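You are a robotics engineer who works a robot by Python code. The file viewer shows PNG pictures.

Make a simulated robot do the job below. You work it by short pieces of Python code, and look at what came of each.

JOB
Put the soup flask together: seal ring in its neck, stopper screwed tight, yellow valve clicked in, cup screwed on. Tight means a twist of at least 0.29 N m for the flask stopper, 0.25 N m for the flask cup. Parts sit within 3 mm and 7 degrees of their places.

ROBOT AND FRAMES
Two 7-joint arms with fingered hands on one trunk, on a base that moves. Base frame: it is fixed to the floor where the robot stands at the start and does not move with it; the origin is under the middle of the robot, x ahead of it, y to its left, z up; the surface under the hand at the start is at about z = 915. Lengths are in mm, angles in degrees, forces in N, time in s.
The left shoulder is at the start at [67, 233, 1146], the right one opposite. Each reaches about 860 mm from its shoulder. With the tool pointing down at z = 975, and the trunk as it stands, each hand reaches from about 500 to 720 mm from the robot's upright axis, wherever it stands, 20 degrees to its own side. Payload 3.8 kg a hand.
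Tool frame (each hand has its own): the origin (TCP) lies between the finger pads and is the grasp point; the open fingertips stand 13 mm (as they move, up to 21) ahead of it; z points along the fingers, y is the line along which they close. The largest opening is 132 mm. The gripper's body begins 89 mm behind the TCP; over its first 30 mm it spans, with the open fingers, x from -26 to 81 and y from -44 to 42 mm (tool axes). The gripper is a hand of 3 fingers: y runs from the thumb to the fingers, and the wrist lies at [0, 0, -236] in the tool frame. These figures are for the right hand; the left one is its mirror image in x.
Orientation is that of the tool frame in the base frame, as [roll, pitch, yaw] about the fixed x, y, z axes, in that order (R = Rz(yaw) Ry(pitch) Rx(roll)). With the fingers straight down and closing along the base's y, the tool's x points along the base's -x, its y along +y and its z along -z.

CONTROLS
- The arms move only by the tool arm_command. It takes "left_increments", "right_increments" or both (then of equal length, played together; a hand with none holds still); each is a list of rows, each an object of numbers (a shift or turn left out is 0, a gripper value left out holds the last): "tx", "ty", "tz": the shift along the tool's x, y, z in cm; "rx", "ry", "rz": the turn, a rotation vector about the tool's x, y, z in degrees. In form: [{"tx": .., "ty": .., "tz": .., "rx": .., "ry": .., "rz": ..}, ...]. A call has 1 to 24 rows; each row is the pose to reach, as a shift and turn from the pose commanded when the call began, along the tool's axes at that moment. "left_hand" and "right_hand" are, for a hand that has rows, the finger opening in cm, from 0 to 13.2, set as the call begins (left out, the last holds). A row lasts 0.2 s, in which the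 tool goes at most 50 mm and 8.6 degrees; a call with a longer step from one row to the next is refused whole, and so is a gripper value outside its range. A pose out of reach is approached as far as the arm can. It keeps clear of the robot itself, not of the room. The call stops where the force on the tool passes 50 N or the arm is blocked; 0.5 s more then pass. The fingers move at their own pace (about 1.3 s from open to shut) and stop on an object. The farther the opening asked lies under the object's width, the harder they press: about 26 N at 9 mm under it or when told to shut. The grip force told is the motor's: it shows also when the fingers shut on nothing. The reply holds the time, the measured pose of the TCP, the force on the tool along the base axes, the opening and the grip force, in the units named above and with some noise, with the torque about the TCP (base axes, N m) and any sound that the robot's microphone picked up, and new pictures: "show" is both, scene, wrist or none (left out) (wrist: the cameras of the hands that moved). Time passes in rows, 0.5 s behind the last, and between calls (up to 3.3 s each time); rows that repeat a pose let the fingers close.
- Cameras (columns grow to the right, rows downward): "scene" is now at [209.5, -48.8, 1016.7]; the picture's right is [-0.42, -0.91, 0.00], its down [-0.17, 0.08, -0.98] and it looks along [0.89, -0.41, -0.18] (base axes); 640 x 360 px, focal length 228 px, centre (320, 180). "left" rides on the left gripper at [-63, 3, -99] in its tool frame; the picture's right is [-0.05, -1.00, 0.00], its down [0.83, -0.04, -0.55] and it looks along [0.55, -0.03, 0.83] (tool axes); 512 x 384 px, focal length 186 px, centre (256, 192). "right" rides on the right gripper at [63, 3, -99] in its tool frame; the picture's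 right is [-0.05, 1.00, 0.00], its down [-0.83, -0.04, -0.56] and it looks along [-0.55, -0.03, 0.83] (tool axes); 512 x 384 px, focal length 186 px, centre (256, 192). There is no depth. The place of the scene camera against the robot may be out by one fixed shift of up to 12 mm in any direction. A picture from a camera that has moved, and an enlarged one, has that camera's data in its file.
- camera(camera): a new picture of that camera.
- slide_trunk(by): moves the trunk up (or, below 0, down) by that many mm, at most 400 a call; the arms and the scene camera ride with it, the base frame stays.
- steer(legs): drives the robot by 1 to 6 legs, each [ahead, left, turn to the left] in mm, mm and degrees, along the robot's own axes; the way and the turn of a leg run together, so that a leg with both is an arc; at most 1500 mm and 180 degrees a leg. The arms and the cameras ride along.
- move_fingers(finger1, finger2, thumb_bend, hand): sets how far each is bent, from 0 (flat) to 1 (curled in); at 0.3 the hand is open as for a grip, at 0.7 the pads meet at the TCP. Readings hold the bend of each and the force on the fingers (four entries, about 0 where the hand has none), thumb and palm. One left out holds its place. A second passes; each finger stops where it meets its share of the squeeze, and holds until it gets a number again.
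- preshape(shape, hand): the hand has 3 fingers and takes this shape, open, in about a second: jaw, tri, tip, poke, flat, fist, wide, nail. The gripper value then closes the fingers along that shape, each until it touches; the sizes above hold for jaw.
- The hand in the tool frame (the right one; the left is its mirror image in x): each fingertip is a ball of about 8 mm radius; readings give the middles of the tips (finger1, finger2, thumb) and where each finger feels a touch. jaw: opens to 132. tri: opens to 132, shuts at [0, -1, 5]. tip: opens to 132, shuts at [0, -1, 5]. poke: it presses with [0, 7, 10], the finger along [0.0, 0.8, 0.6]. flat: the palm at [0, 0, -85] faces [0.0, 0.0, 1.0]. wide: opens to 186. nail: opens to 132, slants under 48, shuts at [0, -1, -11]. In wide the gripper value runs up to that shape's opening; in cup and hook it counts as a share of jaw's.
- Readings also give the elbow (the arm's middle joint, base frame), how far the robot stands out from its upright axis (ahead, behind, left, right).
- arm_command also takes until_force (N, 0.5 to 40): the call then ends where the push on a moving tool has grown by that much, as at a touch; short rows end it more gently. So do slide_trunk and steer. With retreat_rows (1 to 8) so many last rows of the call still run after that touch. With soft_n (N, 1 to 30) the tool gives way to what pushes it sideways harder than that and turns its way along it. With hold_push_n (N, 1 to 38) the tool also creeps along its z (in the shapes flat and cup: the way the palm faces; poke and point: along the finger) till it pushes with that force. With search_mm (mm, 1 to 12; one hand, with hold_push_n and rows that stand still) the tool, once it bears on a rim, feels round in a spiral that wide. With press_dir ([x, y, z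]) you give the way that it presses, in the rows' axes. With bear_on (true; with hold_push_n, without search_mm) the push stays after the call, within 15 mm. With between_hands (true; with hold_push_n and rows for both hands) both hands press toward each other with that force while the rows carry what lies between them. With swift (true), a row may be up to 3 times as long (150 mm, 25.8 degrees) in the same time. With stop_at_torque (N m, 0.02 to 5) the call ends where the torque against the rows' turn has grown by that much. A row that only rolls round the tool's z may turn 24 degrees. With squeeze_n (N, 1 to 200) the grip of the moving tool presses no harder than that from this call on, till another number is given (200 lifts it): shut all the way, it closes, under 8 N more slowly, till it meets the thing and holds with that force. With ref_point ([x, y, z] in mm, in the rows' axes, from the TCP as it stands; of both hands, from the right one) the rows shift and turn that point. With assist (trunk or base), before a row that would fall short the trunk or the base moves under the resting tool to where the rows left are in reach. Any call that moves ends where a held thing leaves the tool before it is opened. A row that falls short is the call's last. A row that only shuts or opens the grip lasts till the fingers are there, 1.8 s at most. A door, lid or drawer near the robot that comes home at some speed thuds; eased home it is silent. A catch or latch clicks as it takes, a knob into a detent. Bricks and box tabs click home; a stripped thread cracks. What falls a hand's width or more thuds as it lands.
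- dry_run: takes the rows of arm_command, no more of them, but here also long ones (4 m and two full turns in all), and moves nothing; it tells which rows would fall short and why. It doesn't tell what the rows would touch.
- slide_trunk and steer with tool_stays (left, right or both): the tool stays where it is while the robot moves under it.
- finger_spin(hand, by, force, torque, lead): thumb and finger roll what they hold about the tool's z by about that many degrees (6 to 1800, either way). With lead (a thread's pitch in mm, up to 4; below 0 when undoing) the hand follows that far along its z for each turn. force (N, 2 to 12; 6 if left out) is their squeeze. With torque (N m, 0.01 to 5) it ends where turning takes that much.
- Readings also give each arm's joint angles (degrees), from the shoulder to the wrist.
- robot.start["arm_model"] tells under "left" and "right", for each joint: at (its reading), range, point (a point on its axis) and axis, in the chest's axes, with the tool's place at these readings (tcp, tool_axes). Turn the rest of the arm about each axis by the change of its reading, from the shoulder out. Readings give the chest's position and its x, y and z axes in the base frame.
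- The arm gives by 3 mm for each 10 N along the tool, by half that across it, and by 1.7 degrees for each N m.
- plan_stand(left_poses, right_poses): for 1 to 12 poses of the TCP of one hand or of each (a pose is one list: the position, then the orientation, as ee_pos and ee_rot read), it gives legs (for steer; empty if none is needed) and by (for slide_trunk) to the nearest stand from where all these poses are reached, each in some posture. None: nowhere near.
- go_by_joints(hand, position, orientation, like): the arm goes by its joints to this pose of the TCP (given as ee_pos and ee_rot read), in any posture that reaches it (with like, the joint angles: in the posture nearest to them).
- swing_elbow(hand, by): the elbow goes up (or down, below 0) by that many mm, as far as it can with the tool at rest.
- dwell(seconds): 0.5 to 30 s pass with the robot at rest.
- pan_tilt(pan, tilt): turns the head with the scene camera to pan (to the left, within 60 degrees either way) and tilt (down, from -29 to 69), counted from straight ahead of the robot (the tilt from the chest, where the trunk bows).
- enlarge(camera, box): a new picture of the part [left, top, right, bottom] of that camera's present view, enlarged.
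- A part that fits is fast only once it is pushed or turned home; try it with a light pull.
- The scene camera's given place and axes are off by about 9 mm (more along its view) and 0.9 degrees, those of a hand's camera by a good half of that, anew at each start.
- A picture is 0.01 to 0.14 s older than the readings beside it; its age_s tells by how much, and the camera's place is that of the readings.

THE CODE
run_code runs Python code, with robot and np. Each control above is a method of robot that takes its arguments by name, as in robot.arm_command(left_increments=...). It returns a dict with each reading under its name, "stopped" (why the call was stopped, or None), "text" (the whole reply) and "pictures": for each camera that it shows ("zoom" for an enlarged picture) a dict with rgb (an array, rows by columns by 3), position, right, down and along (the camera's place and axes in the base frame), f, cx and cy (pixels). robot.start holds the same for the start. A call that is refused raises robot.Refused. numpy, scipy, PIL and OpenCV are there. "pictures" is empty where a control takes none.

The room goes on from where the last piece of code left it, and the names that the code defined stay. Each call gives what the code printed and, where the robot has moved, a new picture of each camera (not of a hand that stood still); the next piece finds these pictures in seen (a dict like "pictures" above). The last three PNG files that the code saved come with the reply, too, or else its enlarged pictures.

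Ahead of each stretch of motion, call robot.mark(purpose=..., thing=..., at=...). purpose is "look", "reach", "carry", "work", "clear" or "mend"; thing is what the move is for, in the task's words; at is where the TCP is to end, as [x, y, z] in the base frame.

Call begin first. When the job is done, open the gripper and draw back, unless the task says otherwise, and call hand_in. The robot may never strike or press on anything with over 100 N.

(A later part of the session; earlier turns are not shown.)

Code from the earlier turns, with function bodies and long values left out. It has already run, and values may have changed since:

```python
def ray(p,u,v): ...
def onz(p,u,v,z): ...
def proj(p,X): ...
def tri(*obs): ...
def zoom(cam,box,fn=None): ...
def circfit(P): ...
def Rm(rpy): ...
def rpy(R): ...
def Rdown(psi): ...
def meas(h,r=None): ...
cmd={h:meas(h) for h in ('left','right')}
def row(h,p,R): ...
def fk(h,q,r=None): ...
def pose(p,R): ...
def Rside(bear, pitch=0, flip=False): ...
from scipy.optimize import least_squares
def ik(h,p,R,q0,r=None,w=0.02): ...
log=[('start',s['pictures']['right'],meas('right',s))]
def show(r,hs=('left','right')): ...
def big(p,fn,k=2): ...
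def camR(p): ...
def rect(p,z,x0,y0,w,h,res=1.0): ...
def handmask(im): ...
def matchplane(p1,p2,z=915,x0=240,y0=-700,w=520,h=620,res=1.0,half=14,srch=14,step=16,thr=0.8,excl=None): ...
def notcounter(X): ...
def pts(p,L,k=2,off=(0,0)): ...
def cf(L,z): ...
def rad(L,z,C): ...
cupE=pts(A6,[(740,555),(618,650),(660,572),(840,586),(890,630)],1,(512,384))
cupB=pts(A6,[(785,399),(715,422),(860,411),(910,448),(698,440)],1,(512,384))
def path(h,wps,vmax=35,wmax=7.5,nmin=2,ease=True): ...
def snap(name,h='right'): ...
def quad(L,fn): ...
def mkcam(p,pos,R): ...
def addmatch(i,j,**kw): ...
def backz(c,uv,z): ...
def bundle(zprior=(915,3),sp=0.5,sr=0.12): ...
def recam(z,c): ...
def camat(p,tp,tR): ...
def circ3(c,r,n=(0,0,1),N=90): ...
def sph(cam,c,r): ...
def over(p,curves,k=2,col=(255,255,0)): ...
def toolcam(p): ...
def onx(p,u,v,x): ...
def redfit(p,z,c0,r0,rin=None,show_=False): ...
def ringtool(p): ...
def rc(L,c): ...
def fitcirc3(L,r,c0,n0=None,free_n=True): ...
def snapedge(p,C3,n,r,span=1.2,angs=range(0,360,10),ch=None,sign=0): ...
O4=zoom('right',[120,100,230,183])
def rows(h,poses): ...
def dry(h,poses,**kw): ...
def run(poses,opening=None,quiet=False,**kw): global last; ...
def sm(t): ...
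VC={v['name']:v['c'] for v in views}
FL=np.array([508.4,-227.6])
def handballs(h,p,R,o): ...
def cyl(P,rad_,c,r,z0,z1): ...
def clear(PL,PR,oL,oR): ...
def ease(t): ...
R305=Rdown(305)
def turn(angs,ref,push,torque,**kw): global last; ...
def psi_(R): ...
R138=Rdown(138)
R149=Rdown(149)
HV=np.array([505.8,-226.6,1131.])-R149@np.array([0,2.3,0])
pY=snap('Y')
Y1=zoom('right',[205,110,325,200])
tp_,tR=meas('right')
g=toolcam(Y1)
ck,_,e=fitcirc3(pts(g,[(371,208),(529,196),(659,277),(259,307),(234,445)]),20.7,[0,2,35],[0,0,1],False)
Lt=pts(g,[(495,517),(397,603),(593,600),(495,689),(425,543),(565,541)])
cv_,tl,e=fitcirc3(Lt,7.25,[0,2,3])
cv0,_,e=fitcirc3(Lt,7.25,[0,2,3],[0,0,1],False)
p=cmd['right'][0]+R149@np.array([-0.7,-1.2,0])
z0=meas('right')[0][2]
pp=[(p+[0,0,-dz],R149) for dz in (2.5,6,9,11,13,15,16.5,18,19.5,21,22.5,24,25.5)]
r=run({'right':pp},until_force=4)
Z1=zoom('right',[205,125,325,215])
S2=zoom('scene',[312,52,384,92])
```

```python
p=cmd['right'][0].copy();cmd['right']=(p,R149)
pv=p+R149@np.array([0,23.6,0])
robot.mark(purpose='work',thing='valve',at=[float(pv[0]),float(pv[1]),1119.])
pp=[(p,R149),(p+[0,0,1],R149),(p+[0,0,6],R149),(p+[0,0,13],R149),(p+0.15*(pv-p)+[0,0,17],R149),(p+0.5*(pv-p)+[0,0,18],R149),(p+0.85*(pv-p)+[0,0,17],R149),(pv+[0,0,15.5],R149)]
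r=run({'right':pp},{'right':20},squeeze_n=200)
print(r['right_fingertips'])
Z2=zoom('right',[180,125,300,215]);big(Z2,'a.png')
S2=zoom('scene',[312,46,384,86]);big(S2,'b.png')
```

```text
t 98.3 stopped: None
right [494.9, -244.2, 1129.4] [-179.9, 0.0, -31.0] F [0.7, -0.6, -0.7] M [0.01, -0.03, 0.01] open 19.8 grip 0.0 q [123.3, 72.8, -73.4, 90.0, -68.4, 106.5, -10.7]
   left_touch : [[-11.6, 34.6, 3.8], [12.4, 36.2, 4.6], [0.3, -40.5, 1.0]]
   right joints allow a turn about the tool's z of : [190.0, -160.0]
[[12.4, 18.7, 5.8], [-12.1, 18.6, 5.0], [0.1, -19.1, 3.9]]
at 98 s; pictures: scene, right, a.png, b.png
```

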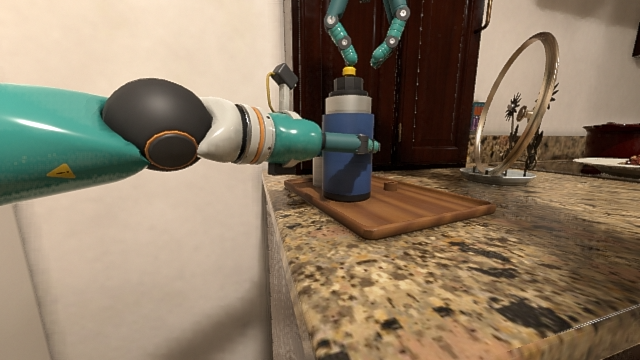

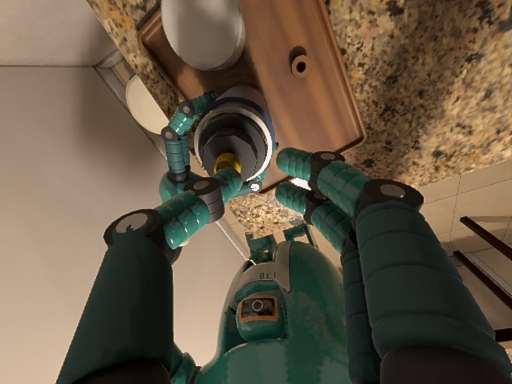

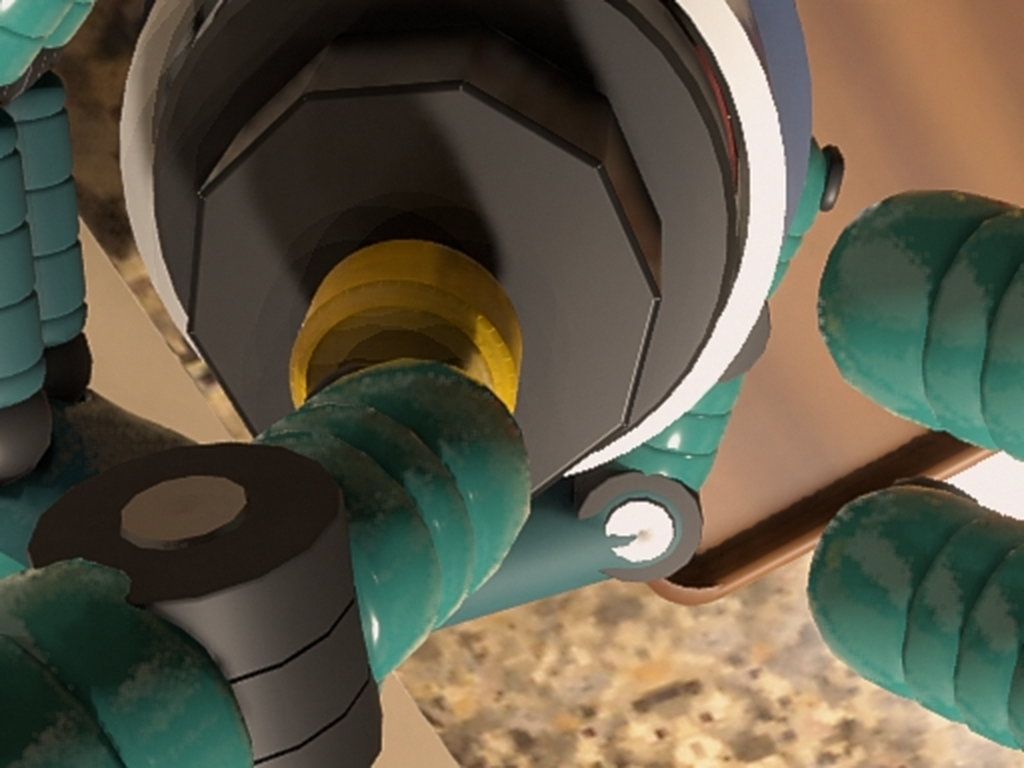

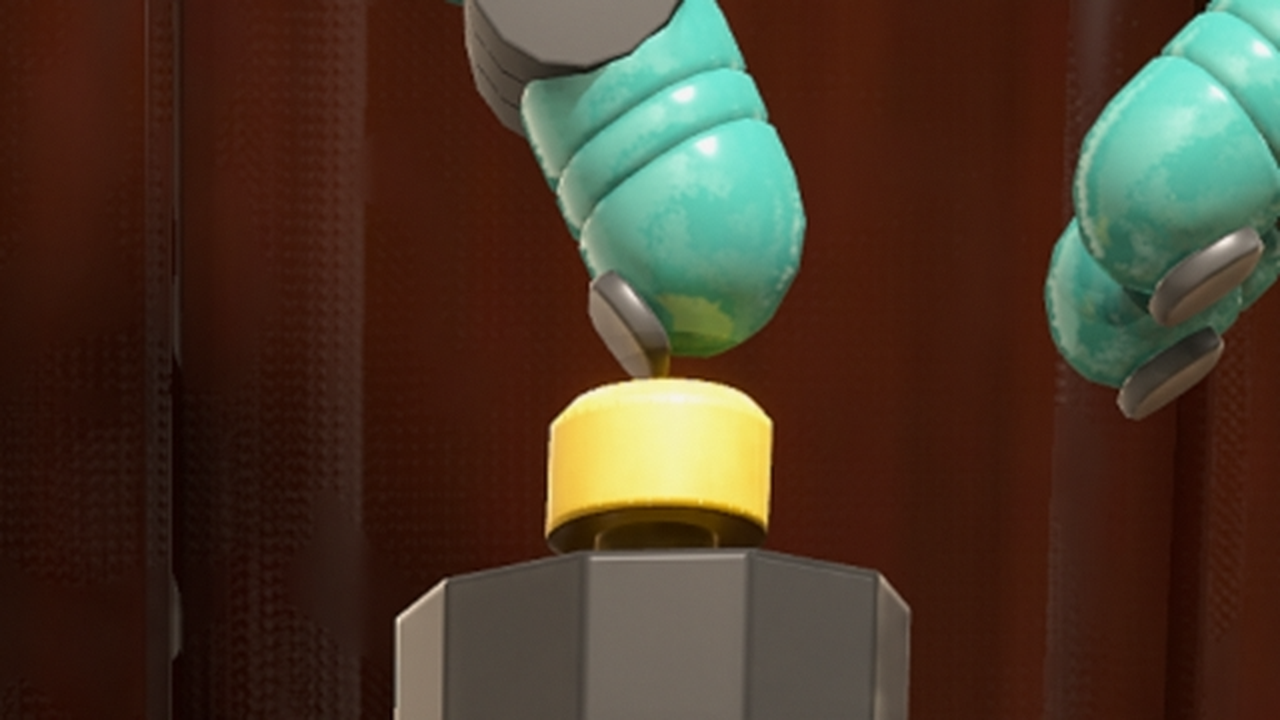

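```python
def extra(r): print([l for l in r['text'].split('\n') if not l.startswith(('left_','right_','trunk','robot x','stands','chest','head pan','right joints','left joints'))])
p=cmd['right'][0].copy();z0=meas('right')[0][2]
pp=[(p+[0,0,-dz],R149) for dz in np.arange(1,15)*1.5]
r=run({'right':pp},until_force=24)
print('down',z0-meas('right')[0][2],r['right_fingertips']);extra(r)
Z2=zoom('right',[180,125,300,215]);big(Z2,'a.png')
S2=zoom('scene',[312,46,384,86]);big(S2,'b.png')
```

```text
t 101.3 stopped: None
right [494.1, -242.2, 1118.5] [-178.6, -0.2, -31.1] F [0.6, 1.5, 18.8] M [0.35, -0.21, 0.04] open 20.7 grip 0.0 q [121.7, 73.8, -73.0, 92.0, -68.9, 104.2, -10.3]
   left_touch : [[-10.8, 34.6, 4.5], [11.9, 36.0, 4.0], [0.2, -40.5, 1.4]]
   right_touch : [None, None, [0.0, -20.8, 14.0]]
   right joints allow a turn about the tool's z of : [190.0, -160.0]
   heard : snap
down 10.900000000000091 [[12.4, 18.7, 5.8], [-12.1, 18.6, 5.0], [-0.1, -18.0, 2.8]]
['time: 101.3', 'heard: snap']
at 101 s; pictures: scene, right, a.png, b.png
```

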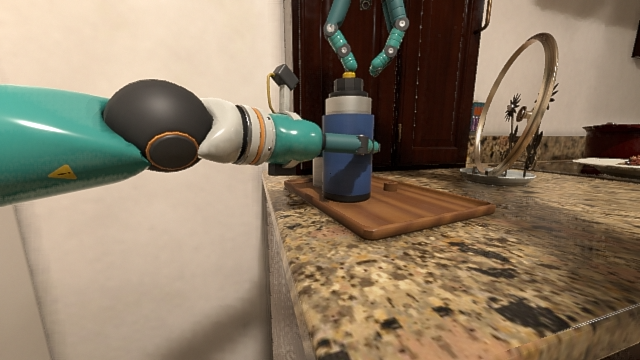

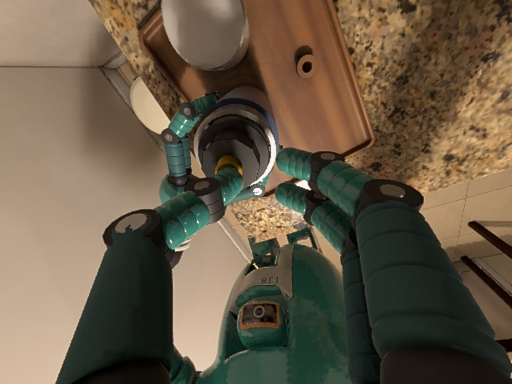

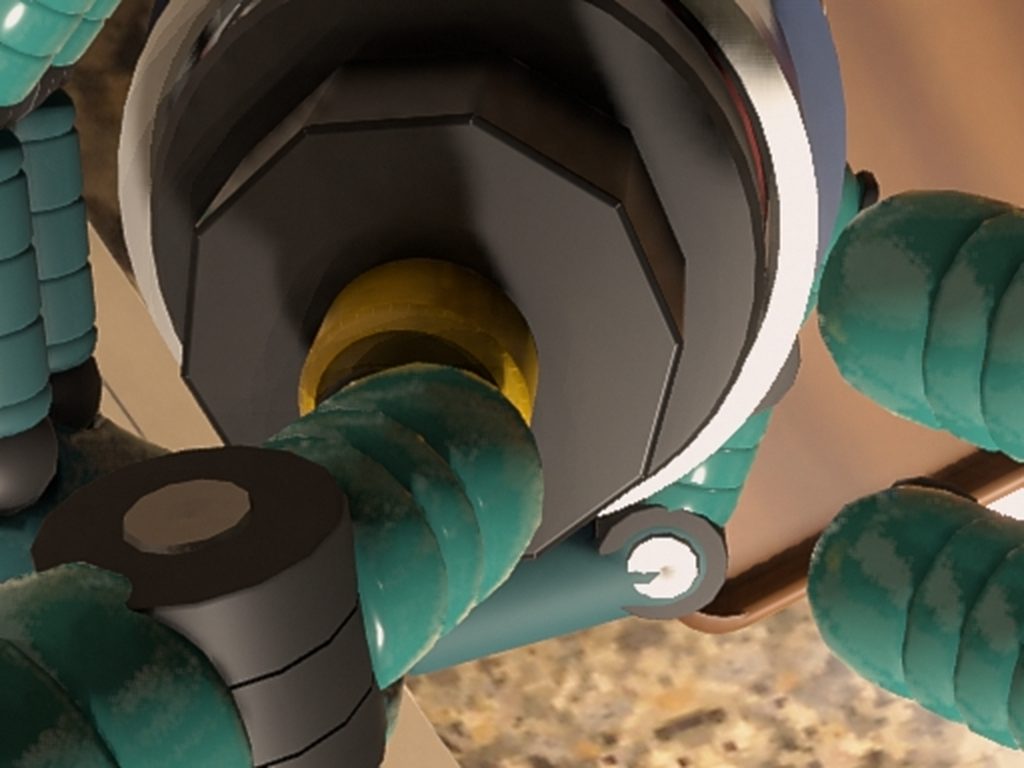

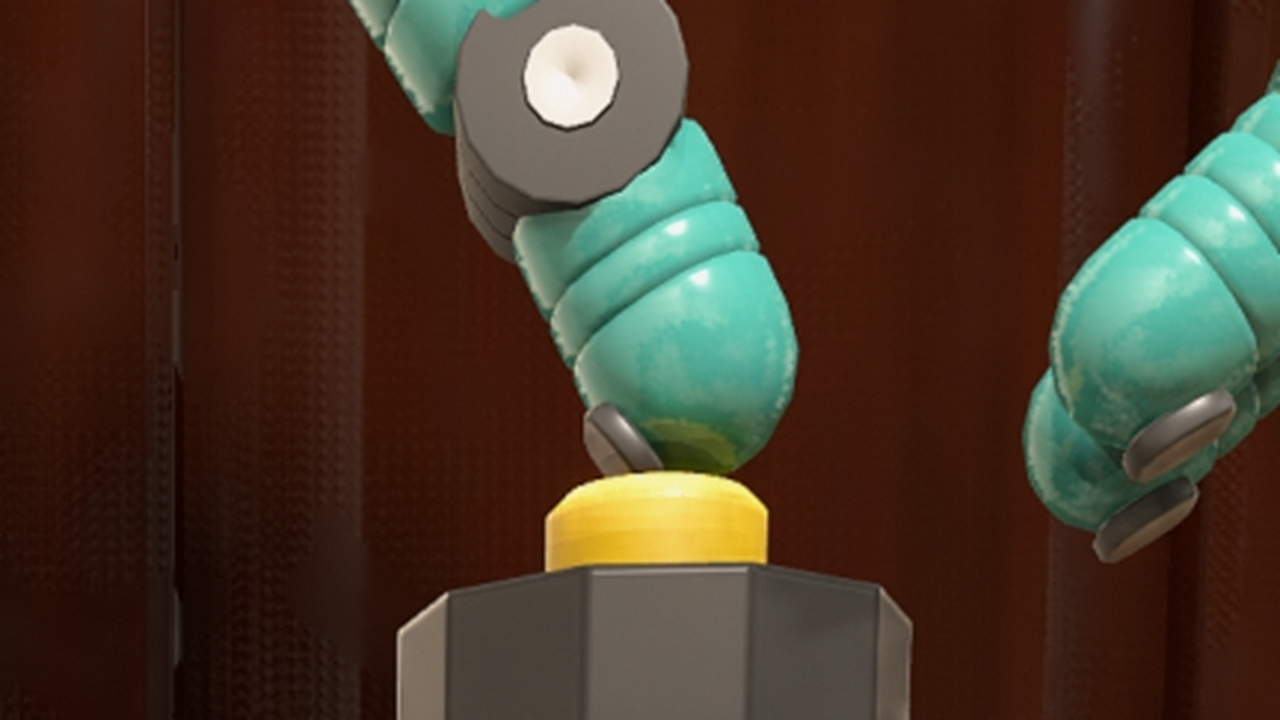

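```python
pc=cmd['right'][0].copy();pg=pc-R149@np.array([0,23.6,0]);pg[2]=0;pc0=pc*[1,1,0]
zoff=cmd['right'][0][2]+21-z0   # my commanded height minus the measured one, in free air
def P_(f,z): return (pc0+(pg-pc0)*f+[0,0,z+zoff],R149)
pp=[P_(0,1117),P_(0.05,1124),P_(0.4,1126),P_(0.8,1125.5),P_(1,1121),P_(1,1115),P_(1,1112)]
r=run({'right':pp})
r=run({'right':[cmd['right']]*4},{'right':0},squeeze_n=9)
print(r['right_fingertips'],r['right_finger forces'])
Sa=zoom('scene',[312,52,384,92]);big(Sa,'a.png')
p=cmd['right'][0].copy()
r=run({'right':[(p+[0,0,dz],R149) for dz in (0.5,1,1.5,2,2.5,3,3,3)]},until_force=3)
extra(r);print(r['right_finger forces'])
S2=zoom('scene',[312,52,384,92]);big(S2,'b.png')
```

```text
t 102.9 stopped: None
right [506.9, -224.6, 1113.2] [-179.9, 0.0, -30.9] F [1.1, 0.3, -0.2] M [-0.04, -0.02, -0.01] open 20.0 grip 0.0 q [121.8, 69.4, -73.4, 89.0, -69.9, 104.8, -9.2]
   left_touch : [[-10.8, 34.9, 4.0], [12.0, 36.0, 3.9], [0.0, -40.6, 1.0]]
   right joints allow a turn about the tool's z of : [190.0, -160.0]
t 104.4 stopped: None
right [506.3, -223.6, 1113.5] [-179.8, 0.0, -30.9] F [0.1, 0.2, 1.7] M [0.02, -0.04, 0.01] open 6.1 grip 4.8 q [121.8, 69.4, -73.3, 88.9, -69.8, 104.8, -9.3]
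   left_mean force : [-0.44, -0.01, -0.18]
   left_touch : [[-10.9, 34.9, 3.2], [12.2, 35.2, 3.5], [0.3, -39.7, 1.2]]
   right_mean force : [0.03, 0.1, 0.95]
   right_touch : [[8.0, 6.1, 8.9], [-6.4, 7.2, 9.4], [0.5, -6.3, 8.6]]
   right joints allow a turn about the tool's z of : [190.0, -160.0]
[[11.7, 8.8, 4.6], [-12.7, 10.0, 4.6], [0.3, -12.3, 4.3]] [2.1, 2.0, 0.0, 0.0, 3.6, 0.0]
t 106.5 stopped: None
right [506.8, -223.1, 1114.8] [-179.8, 0.0, -30.9] F [-0.7, 0.0, 0.3] M [0.01, 0.0, 0.0] open 5.1 grip 8.9 q [122.0, 69.4, -73.3, 88.7, -69.8, 105.0, -9.3]
   left_mean force : [-0.18, 0.08, -0.12]
   left_touch : [[-11.1, 35.0, 3.5], [11.6, 35.9, 4.5], [0.0, -39.4, 0.5]]
   right_mean force : [-0.02, -0.18, 0.26]
   right_touch : [[6.9, 6.4, 12.8], [-7.1, 6.5, 13.2], [0.1, -6.7, 11.1]]
   right joints allow a turn about the tool's z of : [190.0, -160.0]
['time: 106.5']
[3.8, 3.2, 0.0, 0.0, 6.5, 0.0]
at 107 s; pictures: scene, right, a.png, b.png
```

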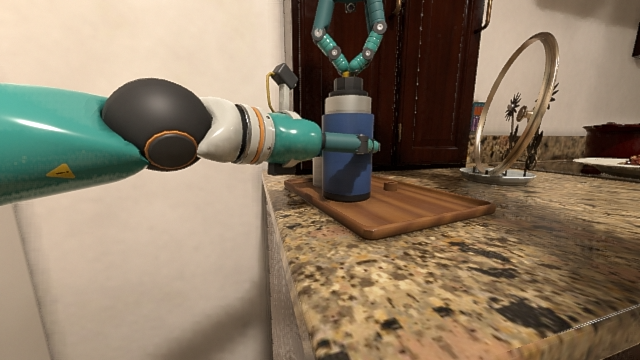

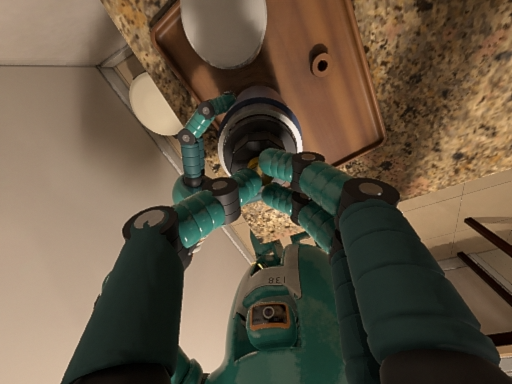

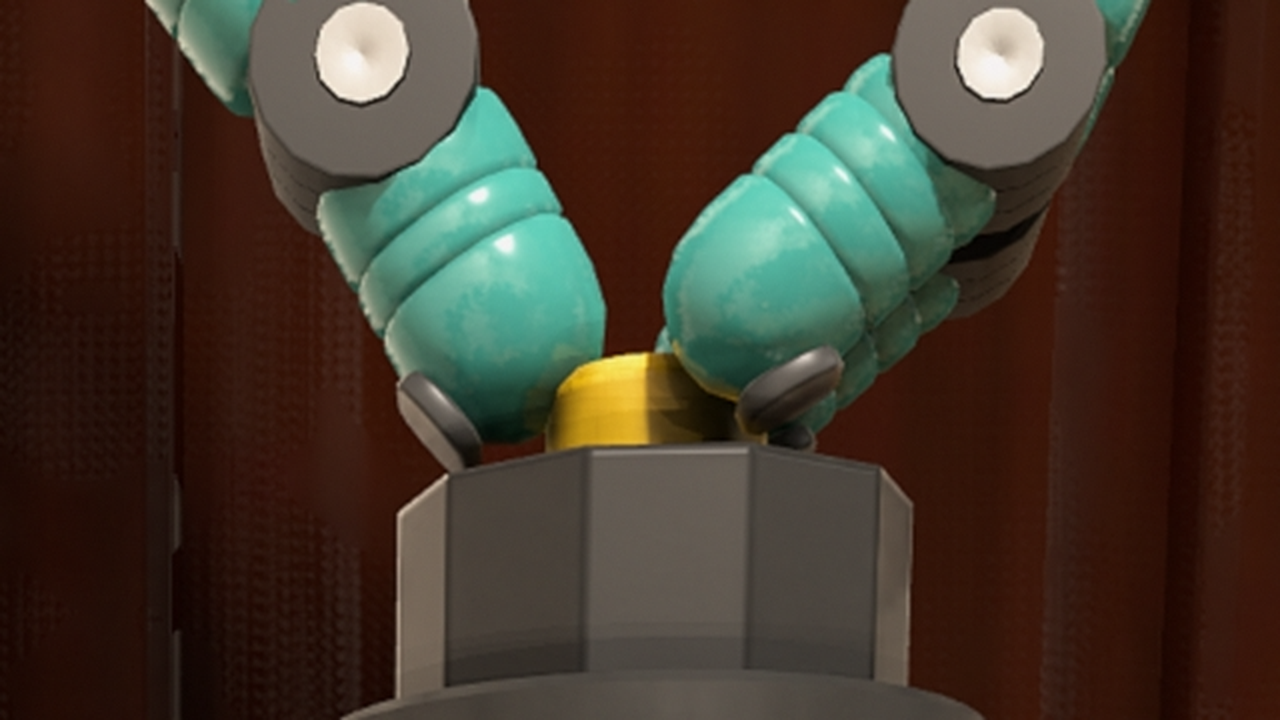

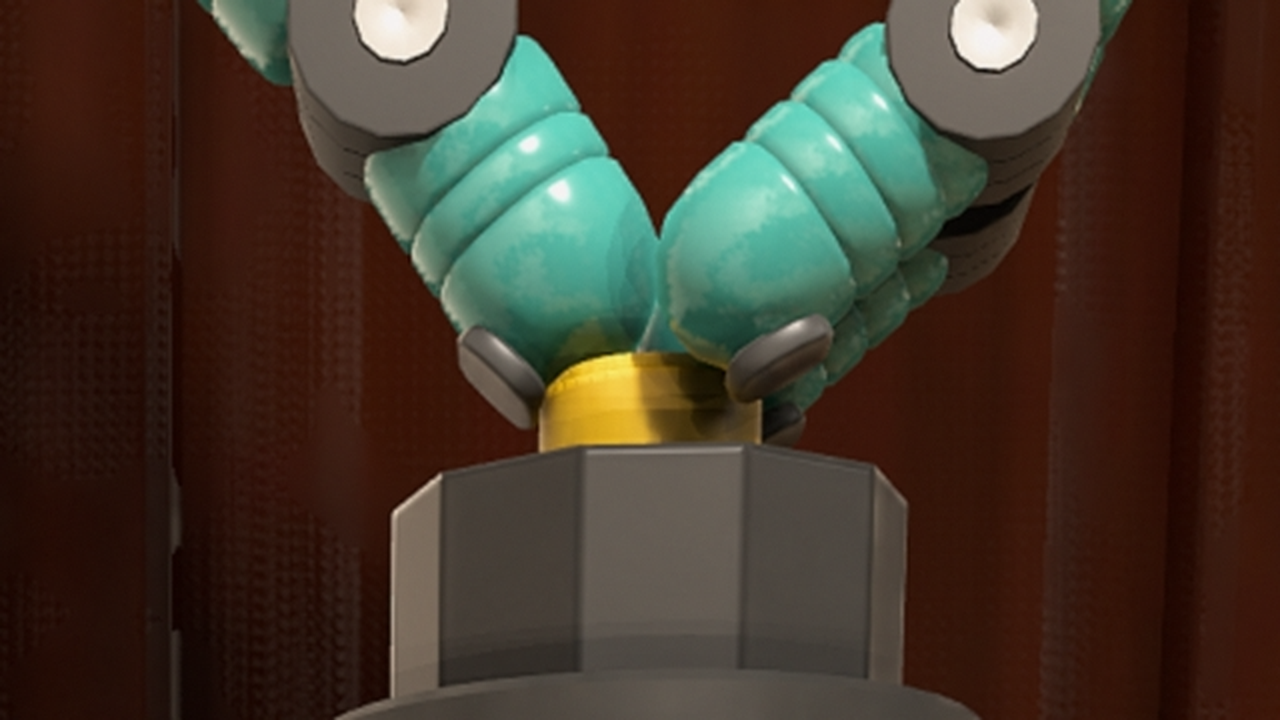

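```python
p=cmd['right'][0].copy()
r=run({'right':[(p+[0,0,dz],R149) for dz in (0.6,1.2,1.8,1.8,1.8)]},until_force=3)
extra(r);print(r['right_finger forces'])
S2=zoom('scene',[312,52,384,92]);big(S2,'b.png')
# cup place, from the views on hand
cY=camat(pY,*[l for l in log if l[0]=='Y'][0][2])
cA=VC['A'];cO=VC['O']
for z in (986,989,992): 
    print(z,'A',cf(rc(cupE,cA),z)[:2],'O',cf(pts(recam(O4,cO),[(185,459),(72,580),(95,495),(300,480),(380,555),(413,640),(370,735),(290,767),(120,690)],1,(0,384)),z)[:2])
print('base',cf(rc(cupB,cA),920.5))
Y2=zoom('right',[165,0,285,90]);big(Y2,'a.png')
```

```text
t 107.7 stopped: None
right [506.7, -223.4, 1115.2] [-179.9, 0.1, -30.9] F [-0.1, -1.2, -2.5] M [0.02, -0.03, 0.01] open 4.6 grip 9.4 q [122.0, 69.4, -73.2, 88.6, -69.7, 105.2, -9.3]
   left_mean force : [-0.15, 0.71, 0.29]
   left_touch : [[-10.5, 35.2, 3.9], [12.5, 35.9, 3.7], [0.1, -39.9, 1.0]]
   right_mean force : [-0.27, -0.59, -1.61]
   right_touch : [[7.7, 5.8, 13.8], [-6.3, 6.9, 13.0], [-0.1, -8.3, 10.4]]
   right joints allow a turn about the tool's z of : [190.0, -160.0]
['time: 107.7']
[3.5, 2.9, 0.0, 0.0, 5.0, 0.0]
986 A (array([ 602.8, -253.2]), np.float64(36.7)) O (array([ 602. , -251.5]), np.float64(38.4))
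989 A (array([ 599.5, -254.7]), np.float64(36.1)) O (array([ 600.2, -251.9]), np.float64(37.7))
992 A (array([ 596.2, -256.3]), np.float64(35.6)) O (array([ 598.3, -252.3]), np.float64(37.1))
base (array([ 602.4, -249.9]), np.float64(38.6), array([-0.2,  0.1,  0.2, -0.1, -0. ]))
at 108 s; pictures: scene, b.png, a.png
```

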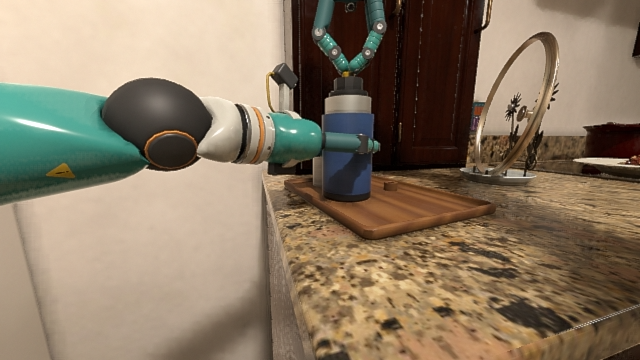

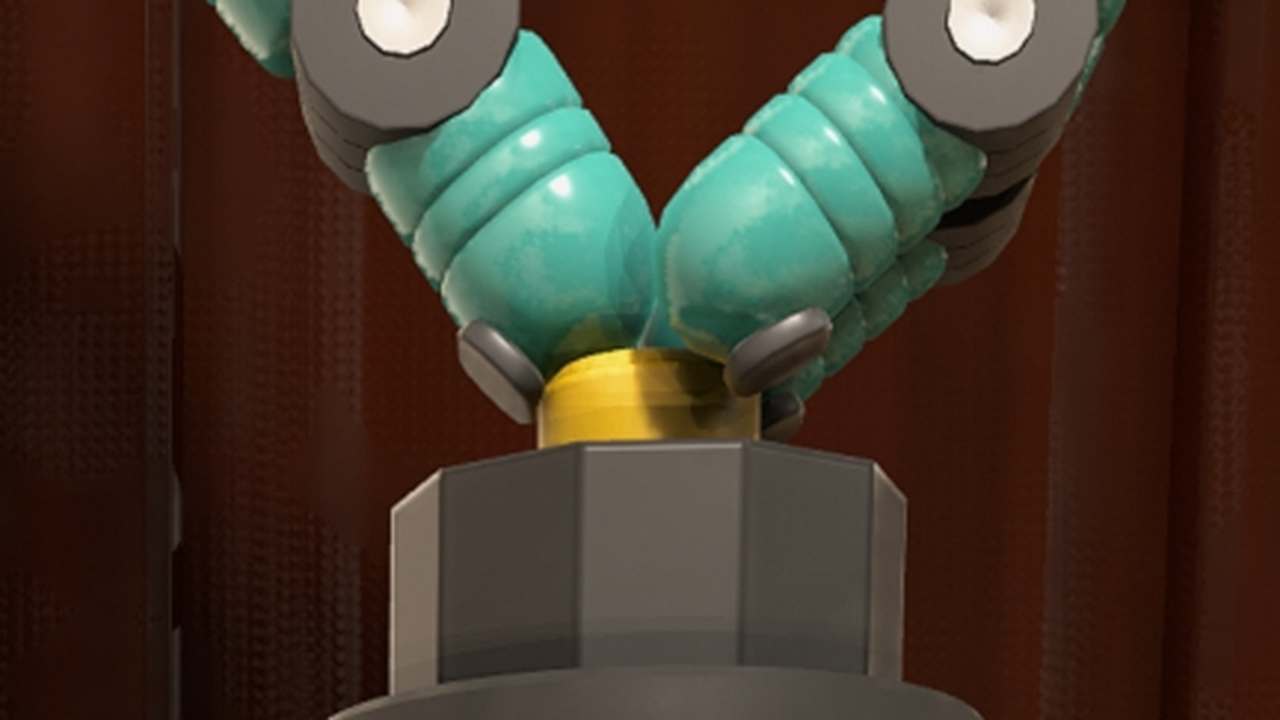

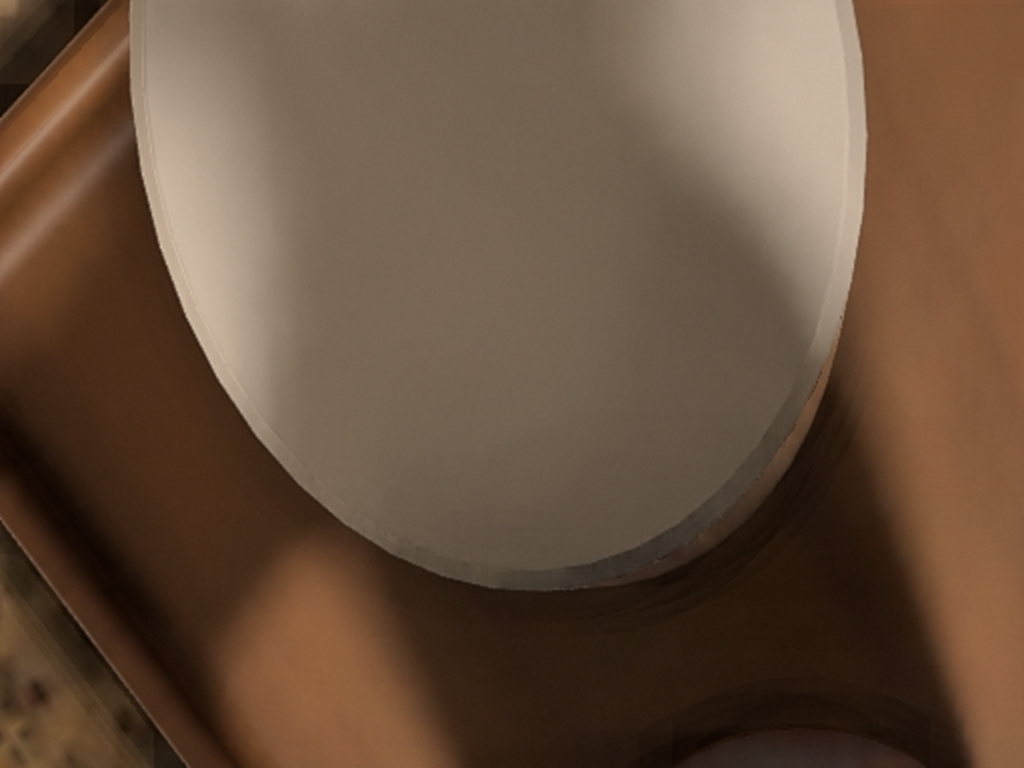

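```python
tp_,tR=meas('right');c=camat(Y2,tp_,tR)
Lc=pts(c,[(130,30),(150,215),(200,355),(290,478),(420,568),(540,591),(660,570),(760,487),(825,365),(866,140)])
for z in (983,986,989): print(z,cf(Lc,z))
Lf=pts(recam(O4,cO),[(185,459),(72,580),(95,495),(300,480),(380,555),(413,640),(370,735),(290,767),(120,690)],1,(0,384))
def f(x): return np.r_[rad_(Lc,x),rad_(Lf,x),rad_(rc(cupE,cA),x)]
def rad_(L,x): return np.array([np.linalg.norm(onz(p,u,v,x[2])[:2]-x[:2])-x[3] for p,u,v in L])
o=least_squares(f,[602,-251,986,38.4]);print(o.x.round(1),o.fun.round(1))
CUP=o.x[:2].copy();CT=o.x[2]+1.5
R170=Rdown(170);tc=np.r_[CUP,CT-20+4.7]-R170@np.array([0,0.3,0])
cmd['right']=(meas('right')[0]+[0,0,0.6],R149);p=cmd['right'][0]
pp=[(p+[0,0,0.5],R149)]+path('right',[(p+[6,-2,11],R149),(np.array([565,-241,1112]),Rdown(160)),(tc+[-3,1,80],R170),(tc+[0,0,25],R170),(tc,R170)],vmax=26)
FL=np.array([506.3,-226.5])
def fullflask(P,r_): return min(cyl(P,r_,FL,38.7,920,1045),cyl(P,r_,FL,33.5,920,1070),cyl(P,r_,FL,28,920,1078),cyl(P,r_,FL,20.7,920,1096),cyl(P,r_,FL,8.8,920,1106))
def hh(pose_,o):
    A,ra=handballs('left',*meas('left'),68);B,rb=handballs('right',*pose_,o);return (np.linalg.norm(A[:,None]-B[None],axis=2)-ra[:,None]-rb[None]).min()
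for x in pp: print(x[0].round(),round(fullflask(*handballs('right',*x,96))),round(hh(x,96)),round(cyl(*handballs('right',*x,96),CUP,38.5,920,CT)))
hc=np.r_[FL,1168]
carry=[(tc+[0,0,60],R170),(tc+[-8,2,125],Rdown(178)),(np.r_[FL+(CUP-FL)*0.78,1150],Rdown(205)),(np.r_[FL+(CUP-FL)*0.45,1173],Rdown(250)),(hc,Rdown(305))]
dry('right',pp+carry)
print([round(hh((np.r_[FL,1095],Rdown(a)),92)) for a in range(0,360,30)])
```

```text
983 (array([ 602.4, -249.4]), np.float64(38.7), array([-0. ,  0. ,  0.3, -0.1, -0.4, -0.5,  0.5,  0.4, -0.2, -0.2]))
986 (array([ 601.8, -249.5]), np.float64(38.2), array([-0. ,  0. ,  0.3, -0.1, -0.4, -0.5,  0.5,  0.4, -0.2, -0.2]))
989 (array([ 601.2, -249.6]), np.float64(37.7), array([-0. ,  0. ,  0.3, -0.1, -0.4, -0.5,  0.5,  0.4, -0.2, -0.2]))
[ 602.1 -250.9  987.2   38.4] [ 0.2  0.7  1.3  1.1  0.7  0.4  1.   0.3 -0.8 -1.4 -0.2 -0.3  0.9  1.
  0.5  0.7 -1.4 -1.3 -0.9  0.7 -0.2  1.4 -2.2 -2.3]
[ 507. -223. 1116.] 28 54 129
[ 513. -226. 1127.] 32 64 136
[ 535. -232. 1123.] 29 78 127
[ 559. -239. 1115.] 37 79 116
[ 576. -244. 1102.] 44 73 102
[ 590. -247. 1081.] 51 61 80
[ 599. -250. 1057.] 56 49 56
[ 601. -250. 1033.] 41 42 35
[ 602. -251. 1009.] 26 40 15
[ 602. -251.  984.] 16 39 9
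[ 602. -251.  973.] 10 37 9
every row is in reach
right fingertips at the last pose, as now bent (base frame): [[507.0, -213.0, 1164.0], [520.0, -233.0, 1164.0], [501.0, -231.0, 1167.0]]
[18, 17, 30, 58, 55, 48, 24, 21, 42, 58, 54, 36]
at 108 s; pictures: scene
```

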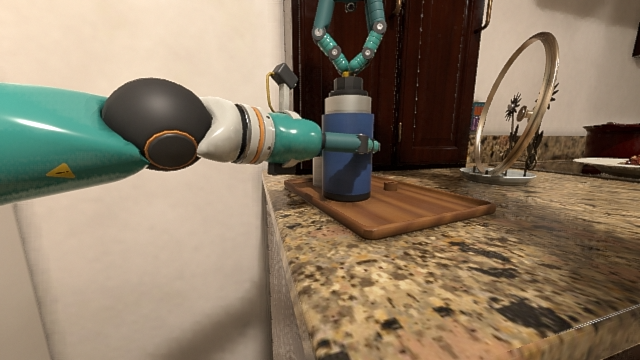

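```python
CUP=np.array([602.2,-250.2]);tc=np.r_[CUP,971.5]-R170@np.array([0,0.3,0])
robot.mark(purpose='reach',thing='cup',at=[float(x) for x in tc])
pp=[(p+[0,0,0.5],R149),(p+[0,0,5],R149)]+path('right',[(p+[6,-2,12],R149),(np.array([565,-241,1112]),Rdown(160)),(tc+[-3,1,80],R170),(tc+[0,0,25],R170),(tc,R170)],vmax=24)[1:]
r=run({'right':pp},{'right':96},squeeze_n=200)
print(r['right_fingertips'])
pc_=snap('cup');Cu1=zoom('right',[156,120,366,278]);big(Cu1,'a.png')
```

```text
t 111.6 stopped: None
right [604.0, -250.4, 973.0] [-180.0, 0.3, -9.9] F [0.2, -0.2, 0.3] M [0.03, 0.0, -0.01] open 94.0 grip 0.0 q [108.2, 59.5, -77.2, 70.5, -80.9, 92.5, -45.1]
   left_touch : [[-10.6, 34.2, 4.0], [12.0, 35.6, 4.5], [-1.2, -40.6, 1.7]]
   right joints allow a turn about the tool's z of : [220.0, -120.0]
[[12.2, 55.7, 6.6], [-12.4, 55.7, 4.4], [-0.1, -57.4, 3.7]]
at 112 s; pictures: scene, right, a.png
```

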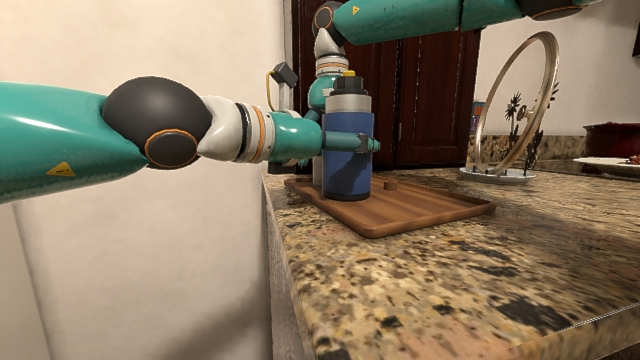

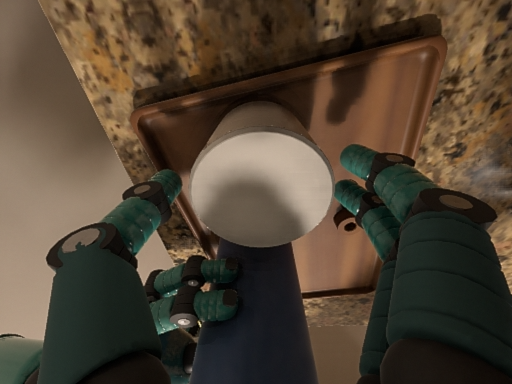

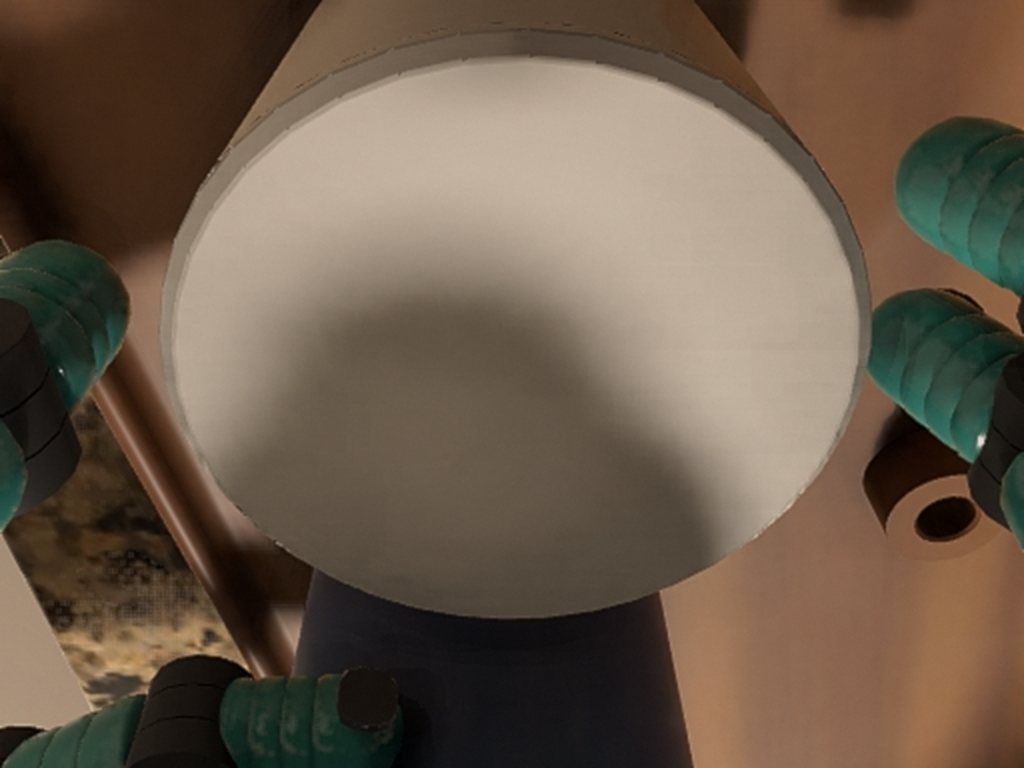

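```python
g=toolcam(Cu1)
Lt=pts(g,[(520,57),(175,330),(858,320),(520,617),(290,130),(745,125),(285,550),(745,545)])
Le=pts(g,[(520,29),(162,320),(871,310),(270,114),(765,108)])
for z in (-13,-14,-15,-16,-17): print(z,cf(Lt,z),cf(Le,z+1.5)[:2])
Cu2=zoom('right',[196,90,326,160]);big(Cu2,'a.png')
```

```text
-13 (array([-3.8,  1.2]), np.float64(38.0), array([-0. , -0.1, -0. , -0.3, -0. ,  0.1,  0.3,  0.1])) (array([-3.4,  1.3]), np.float64(39.7))
-14 (array([-3.1,  1.2]), np.float64(37.5), array([-0. , -0.1, -0. , -0.3, -0. ,  0.1,  0.3,  0.1])) (array([-2.7,  1.3]), np.float64(39.2))
-15 (array([-2.3,  1.2]), np.float64(37.1), array([-0. , -0.1, -0. , -0.3, -0. ,  0.1,  0.3,  0.1])) (array([-1.9,  1.3]), np.float64(38.7))
-16 (array([-1.6,  1.2]), np.float64(36.6), array([-0. , -0.1, -0. , -0.3, -0. ,  0.1,  0.3,  0.1])) (array([-1.2,  1.3]), np.float64(38.2))
-17 (array([-0.9,  1.2]), np.float64(36.1), array([-0. , -0.1, -0. , -0.3, -0. ,  0.1,  0.3,  0.1])) (array([-0.5,  1.3]), np.float64(37.8))
at 112 s; pictures: a.png
```

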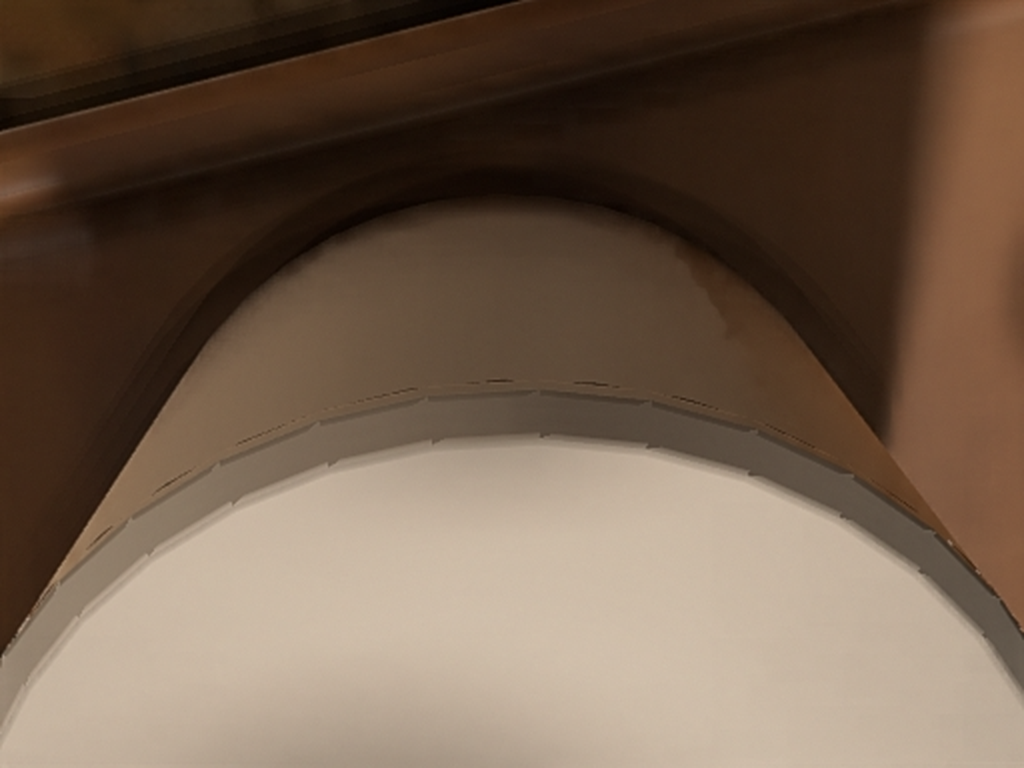

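```python
p=cmd['right'][0]+R170@np.array([-1.8,0.7,0])
r=run({'right':[(p,R170)]*4},{'right':0},squeeze_n=200)
print(r['right_fingertips'],r['right_finger forces'])
Cu3=zoom('right',[156,120,366,278]);g=toolcam(Cu3)
L=snapedge(g,np.array([0,0.5,-15.4]),[0,0,1],36.9,1.0);ct,tl,e=fitcirc3(L,36.9,[0,0.5,-15.4]);print(ct,tl,e)
over(g,[circ3(ct,36.9)]).save('a.png')
cmd['right']=(p,R170);tc=p.copy()
hc=np.r_[FL,1166]-R305@np.array([ct[0],ct[1],0])
wp=[(tc+[0,0,50],R170),(tc+[-5,1,120],Rdown(176)),(np.r_[FL+(CUP-FL)*0.80,1148],Rdown(205)),(np.r_[FL+(CUP-FL)*0.48,1174],Rdown(250)),(hc,R305)]
pp=path('right',wp,vmax=32,wmax=8.3);print(len(pp))
def cupclear(p):
    zb=p[2]-51.5;d=np.linalg.norm(p[:2]-FL)
    return min((max(d-38.5-r_,zb-zt) if min(d-38.5-r_,zb-zt)<0 else np.hypot(d-38.5-r_,zb-zt)) for r_,zt in((38.7,1045),(33.5,1070),(28,1078),(20.7,1096),(8.8,1106)))
for x in pp: print(x[0].round(),round(psi_(x[1]))%360,'cup',round(cupclear(x[0])),'hand',round(fullflask(*handballs('right',*x,74))),round(hh(x,74)))
dry('right',pp)
```

```text
t 112.9 stopped: None
right [600.4, -250.4, 972.8] [-179.9, 0.3, -9.9] F [0.5, -1.1, 0.0] M [0.01, -0.02, -0.01] open 73.7 grip 0.0 q [108.1, 60.0, -77.2, 71.3, -80.8, 92.4, -44.8]
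   left_mean force : [0.02, 0.2, -0.02]
   left_touch : [[-10.5, 34.5, 4.6], [12.5, 36.2, 3.5], [0.2, -40.5, 1.2]]
   right_mean force : [0.02, 0.16, -0.25]
   right_touch : [[10.8, 35.9, 4.7], [-10.5, 34.1, 4.8], [0.5, -39.2, 4.0]]
   right joints allow a turn about the tool's z of : [220.0, -120.0]
[[11.8, 42.9, 4.8], [-12.7, 41.8, 4.7], [-0.1, -46.7, 4.0]] [0.3, 0.8, 0.1, 0.0, 0.8, 0.0]
[  0.86  -0.36 -17.14] [ 1.8 -0.9] [ 0.01 -0.09 -0.38 -0.45  0.41  0.41  0.11 -0.1  -0.17 -0.26 -0.18  0.1
 -0.01  0.24  0.04  0.11 -0.01 -0.26 -0.12 -0.11  0.38  0.28]
21
[ 600. -250.  988.] 170 cup 20 hand 17 37
[ 600. -250. 1019.] 170 cup 20 hand 31 39
[ 599. -250. 1052.] 172 cup 19 hand 53 45
[ 596. -249. 1083.] 175 cup 16 hand 55 61
[ 594. -249. 1105.] 181 cup 15 hand 54 75
[ 590. -248. 1123.] 189 cup 15 hand 55 89
[ 587. -247. 1138.] 197 cup 19 hand 54 101
[ 583. -245. 1148.] 205 cup 20 hand 53 104
[ 578. -244. 1155.] 213 cup 17 hand 52 102
[ 573. -243. 1162.] 221 cup 17 hand 51 102
[ 568. -242. 1167.] 229 cup 19 hand 51 102
[ 562. -240. 1171.] 237 cup 17 hand 52 103
[ 556. -239. 1174.] 245 cup 17 hand 54 105
[ 550. -237. 1174.] 253 cup 16 hand 54 106
[ 544. -236. 1174.] 261 cup 16 hand 54 107
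[ 537. -234. 1174.] 269 cup 16 hand 54 110
[ 531. -233. 1173.] 277 cup 16 hand 55 112
[ 524. -231. 1172.] 285 cup 14 hand 56 115
[ 517. -229. 1170.] 293 cup 13 hand 57 109
[ 510. -228. 1167.] 301 cup 10 hand 57 97
[ 507. -227. 1166.] 305 cup 8 hand 57 92
every row is in reach
right fingertips at the last pose, as now bent (base frame): [[536.0, -193.0, 1162.0], [549.0, -214.0, 1162.0], [469.0, -255.0, 1163.0]]
at 113 s; pictures: scene, right, a.png
```

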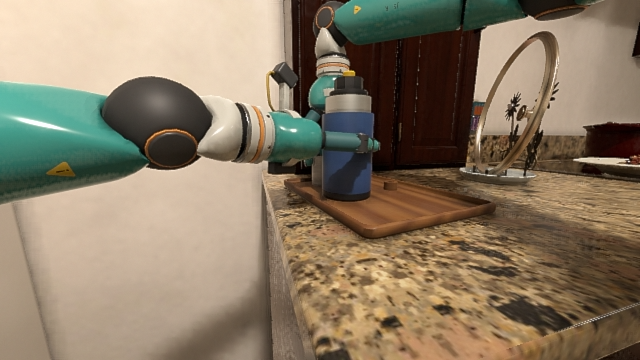

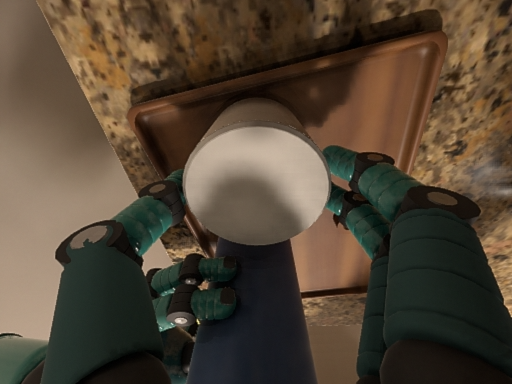

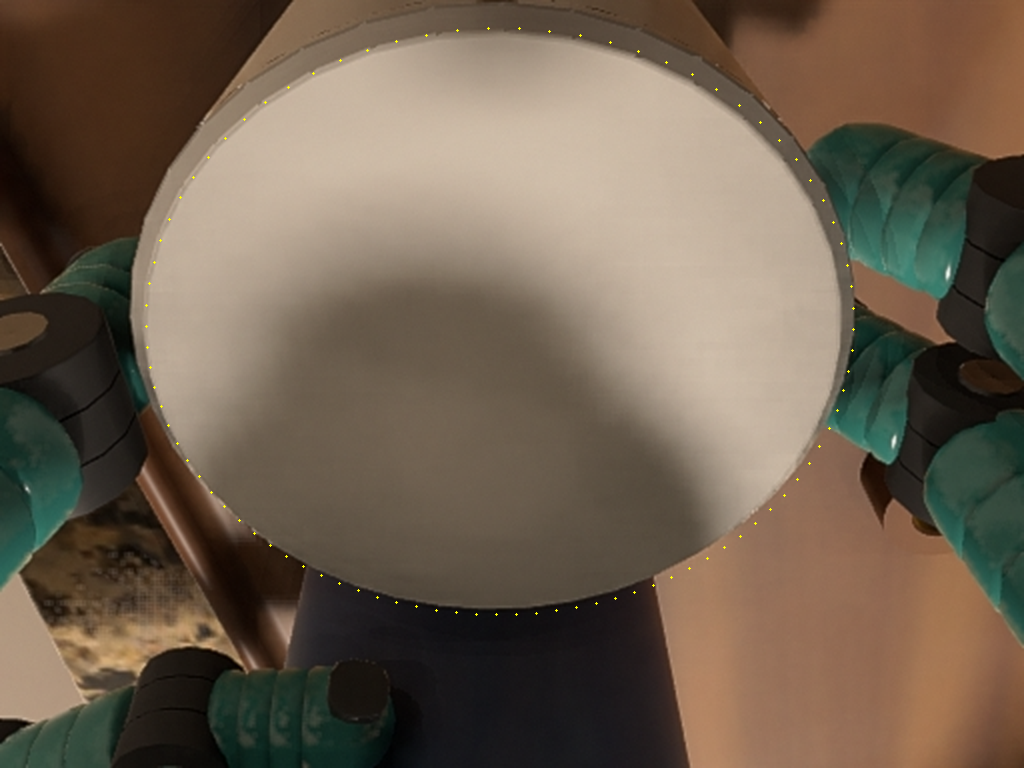

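```python
r=run({'right':[cmd['right']]*2},{'right':0})
print(r['right_fingertips'],r['right_finger forces'])
assert r['right_finger_force']>20
Cu3=zoom('right',[150,110,370,275]);g=toolcam(Cu3)
L=snapedge(g,np.array([0,-1,-15.6]),[0,0,1],36.9,1.0);ct,_,e=fitcirc3(L,36.9,[0,-1,-15.4],[0,0,1],False);print(ct,e)
hc=np.r_[FL,1166]-R305@np.array([0.3,-0.8,0])
wp[-1]=(hc,R305);pp=path('right',wp,vmax=32,wmax=8.3)
robot.mark(purpose='carry',thing='cup',at=[float(hc[0]),float(hc[1]),1101.])
r=run({'right':pp});extra(r)
Cu4=zoom('right',[150,70,370,275]);big(Cu4,'a.png')
Cs=zoom('scene',[280,10,420,125]);big(Cs,'b.png')
```

```text
t 113.6 stopped: None
right [600.5, -250.4, 972.7] [-179.9, 0.3, -9.9] F [0.4, 0.3, -0.6] M [-0.01, 0.0, 0.05] open 66.6 grip 25.9 q [108.1, 60.0, -77.2, 71.3, -80.8, 92.4, -44.8]
   left_mean force : [-0.29, 0.23, -0.19]
   left_touch : [[-11.2, 35.2, 4.2], [11.6, 36.3, 4.0], [0.4, -39.7, 0.2]]
   right_mean force : [-0.2, 0.14, 0.01]
   right_touch : [[10.7, 35.7, 4.9], [-9.7, 35.7, 4.6], [0.0, -38.7, 3.6]]
   right joints allow a turn about the tool's z of : [220.0, -120.0]
[[12.2, 41.1, 4.5], [-12.0, 39.8, 4.7], [-0.2, -44.5, 3.5]] [12.4, 11.8, 0.0, 0.1, 24.0, 0.1]
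[  0.53  -1.16 -16.2 ] [-0.04 -0.24  0.02  0.03  0.06  0.06  0.03  0.06  0.08 -0.03 -0.05 -0.04
  0.42 -0.15 -0.1  -0.13 -0.15 -0.31  0.05  0.01  0.04  0.11  0.17  0.27
  0.05  0.03  0.02 -0.38  0.18 -0.32  0.09  0.11  0.03 -0.01]
t 118.3 stopped: None
right [508.5, -227.7, 1167.5] [-179.9, -0.2, 125.1] F [0.1, 0.8, -0.6] M [0.01, -0.01, -0.01] open 66.6 grip 25.3 q [129.2, 67.4, -76.3, 80.8, -66.8, 109.8, -168.7]
   left_touch : [[-11.6, 35.4, 4.0], [11.7, 36.0, 4.1], [-0.8, -40.2, 0.6]]
   right_touch : [[11.2, 35.9, 4.9], [-10.0, 33.8, 4.8], [0.3, -39.2, 4.1]]
   right joints allow a turn about the tool's z of : [360.0, 0.0]
['time: 118.3']
at 118 s; pictures: scene, right, a.png, b.png
```

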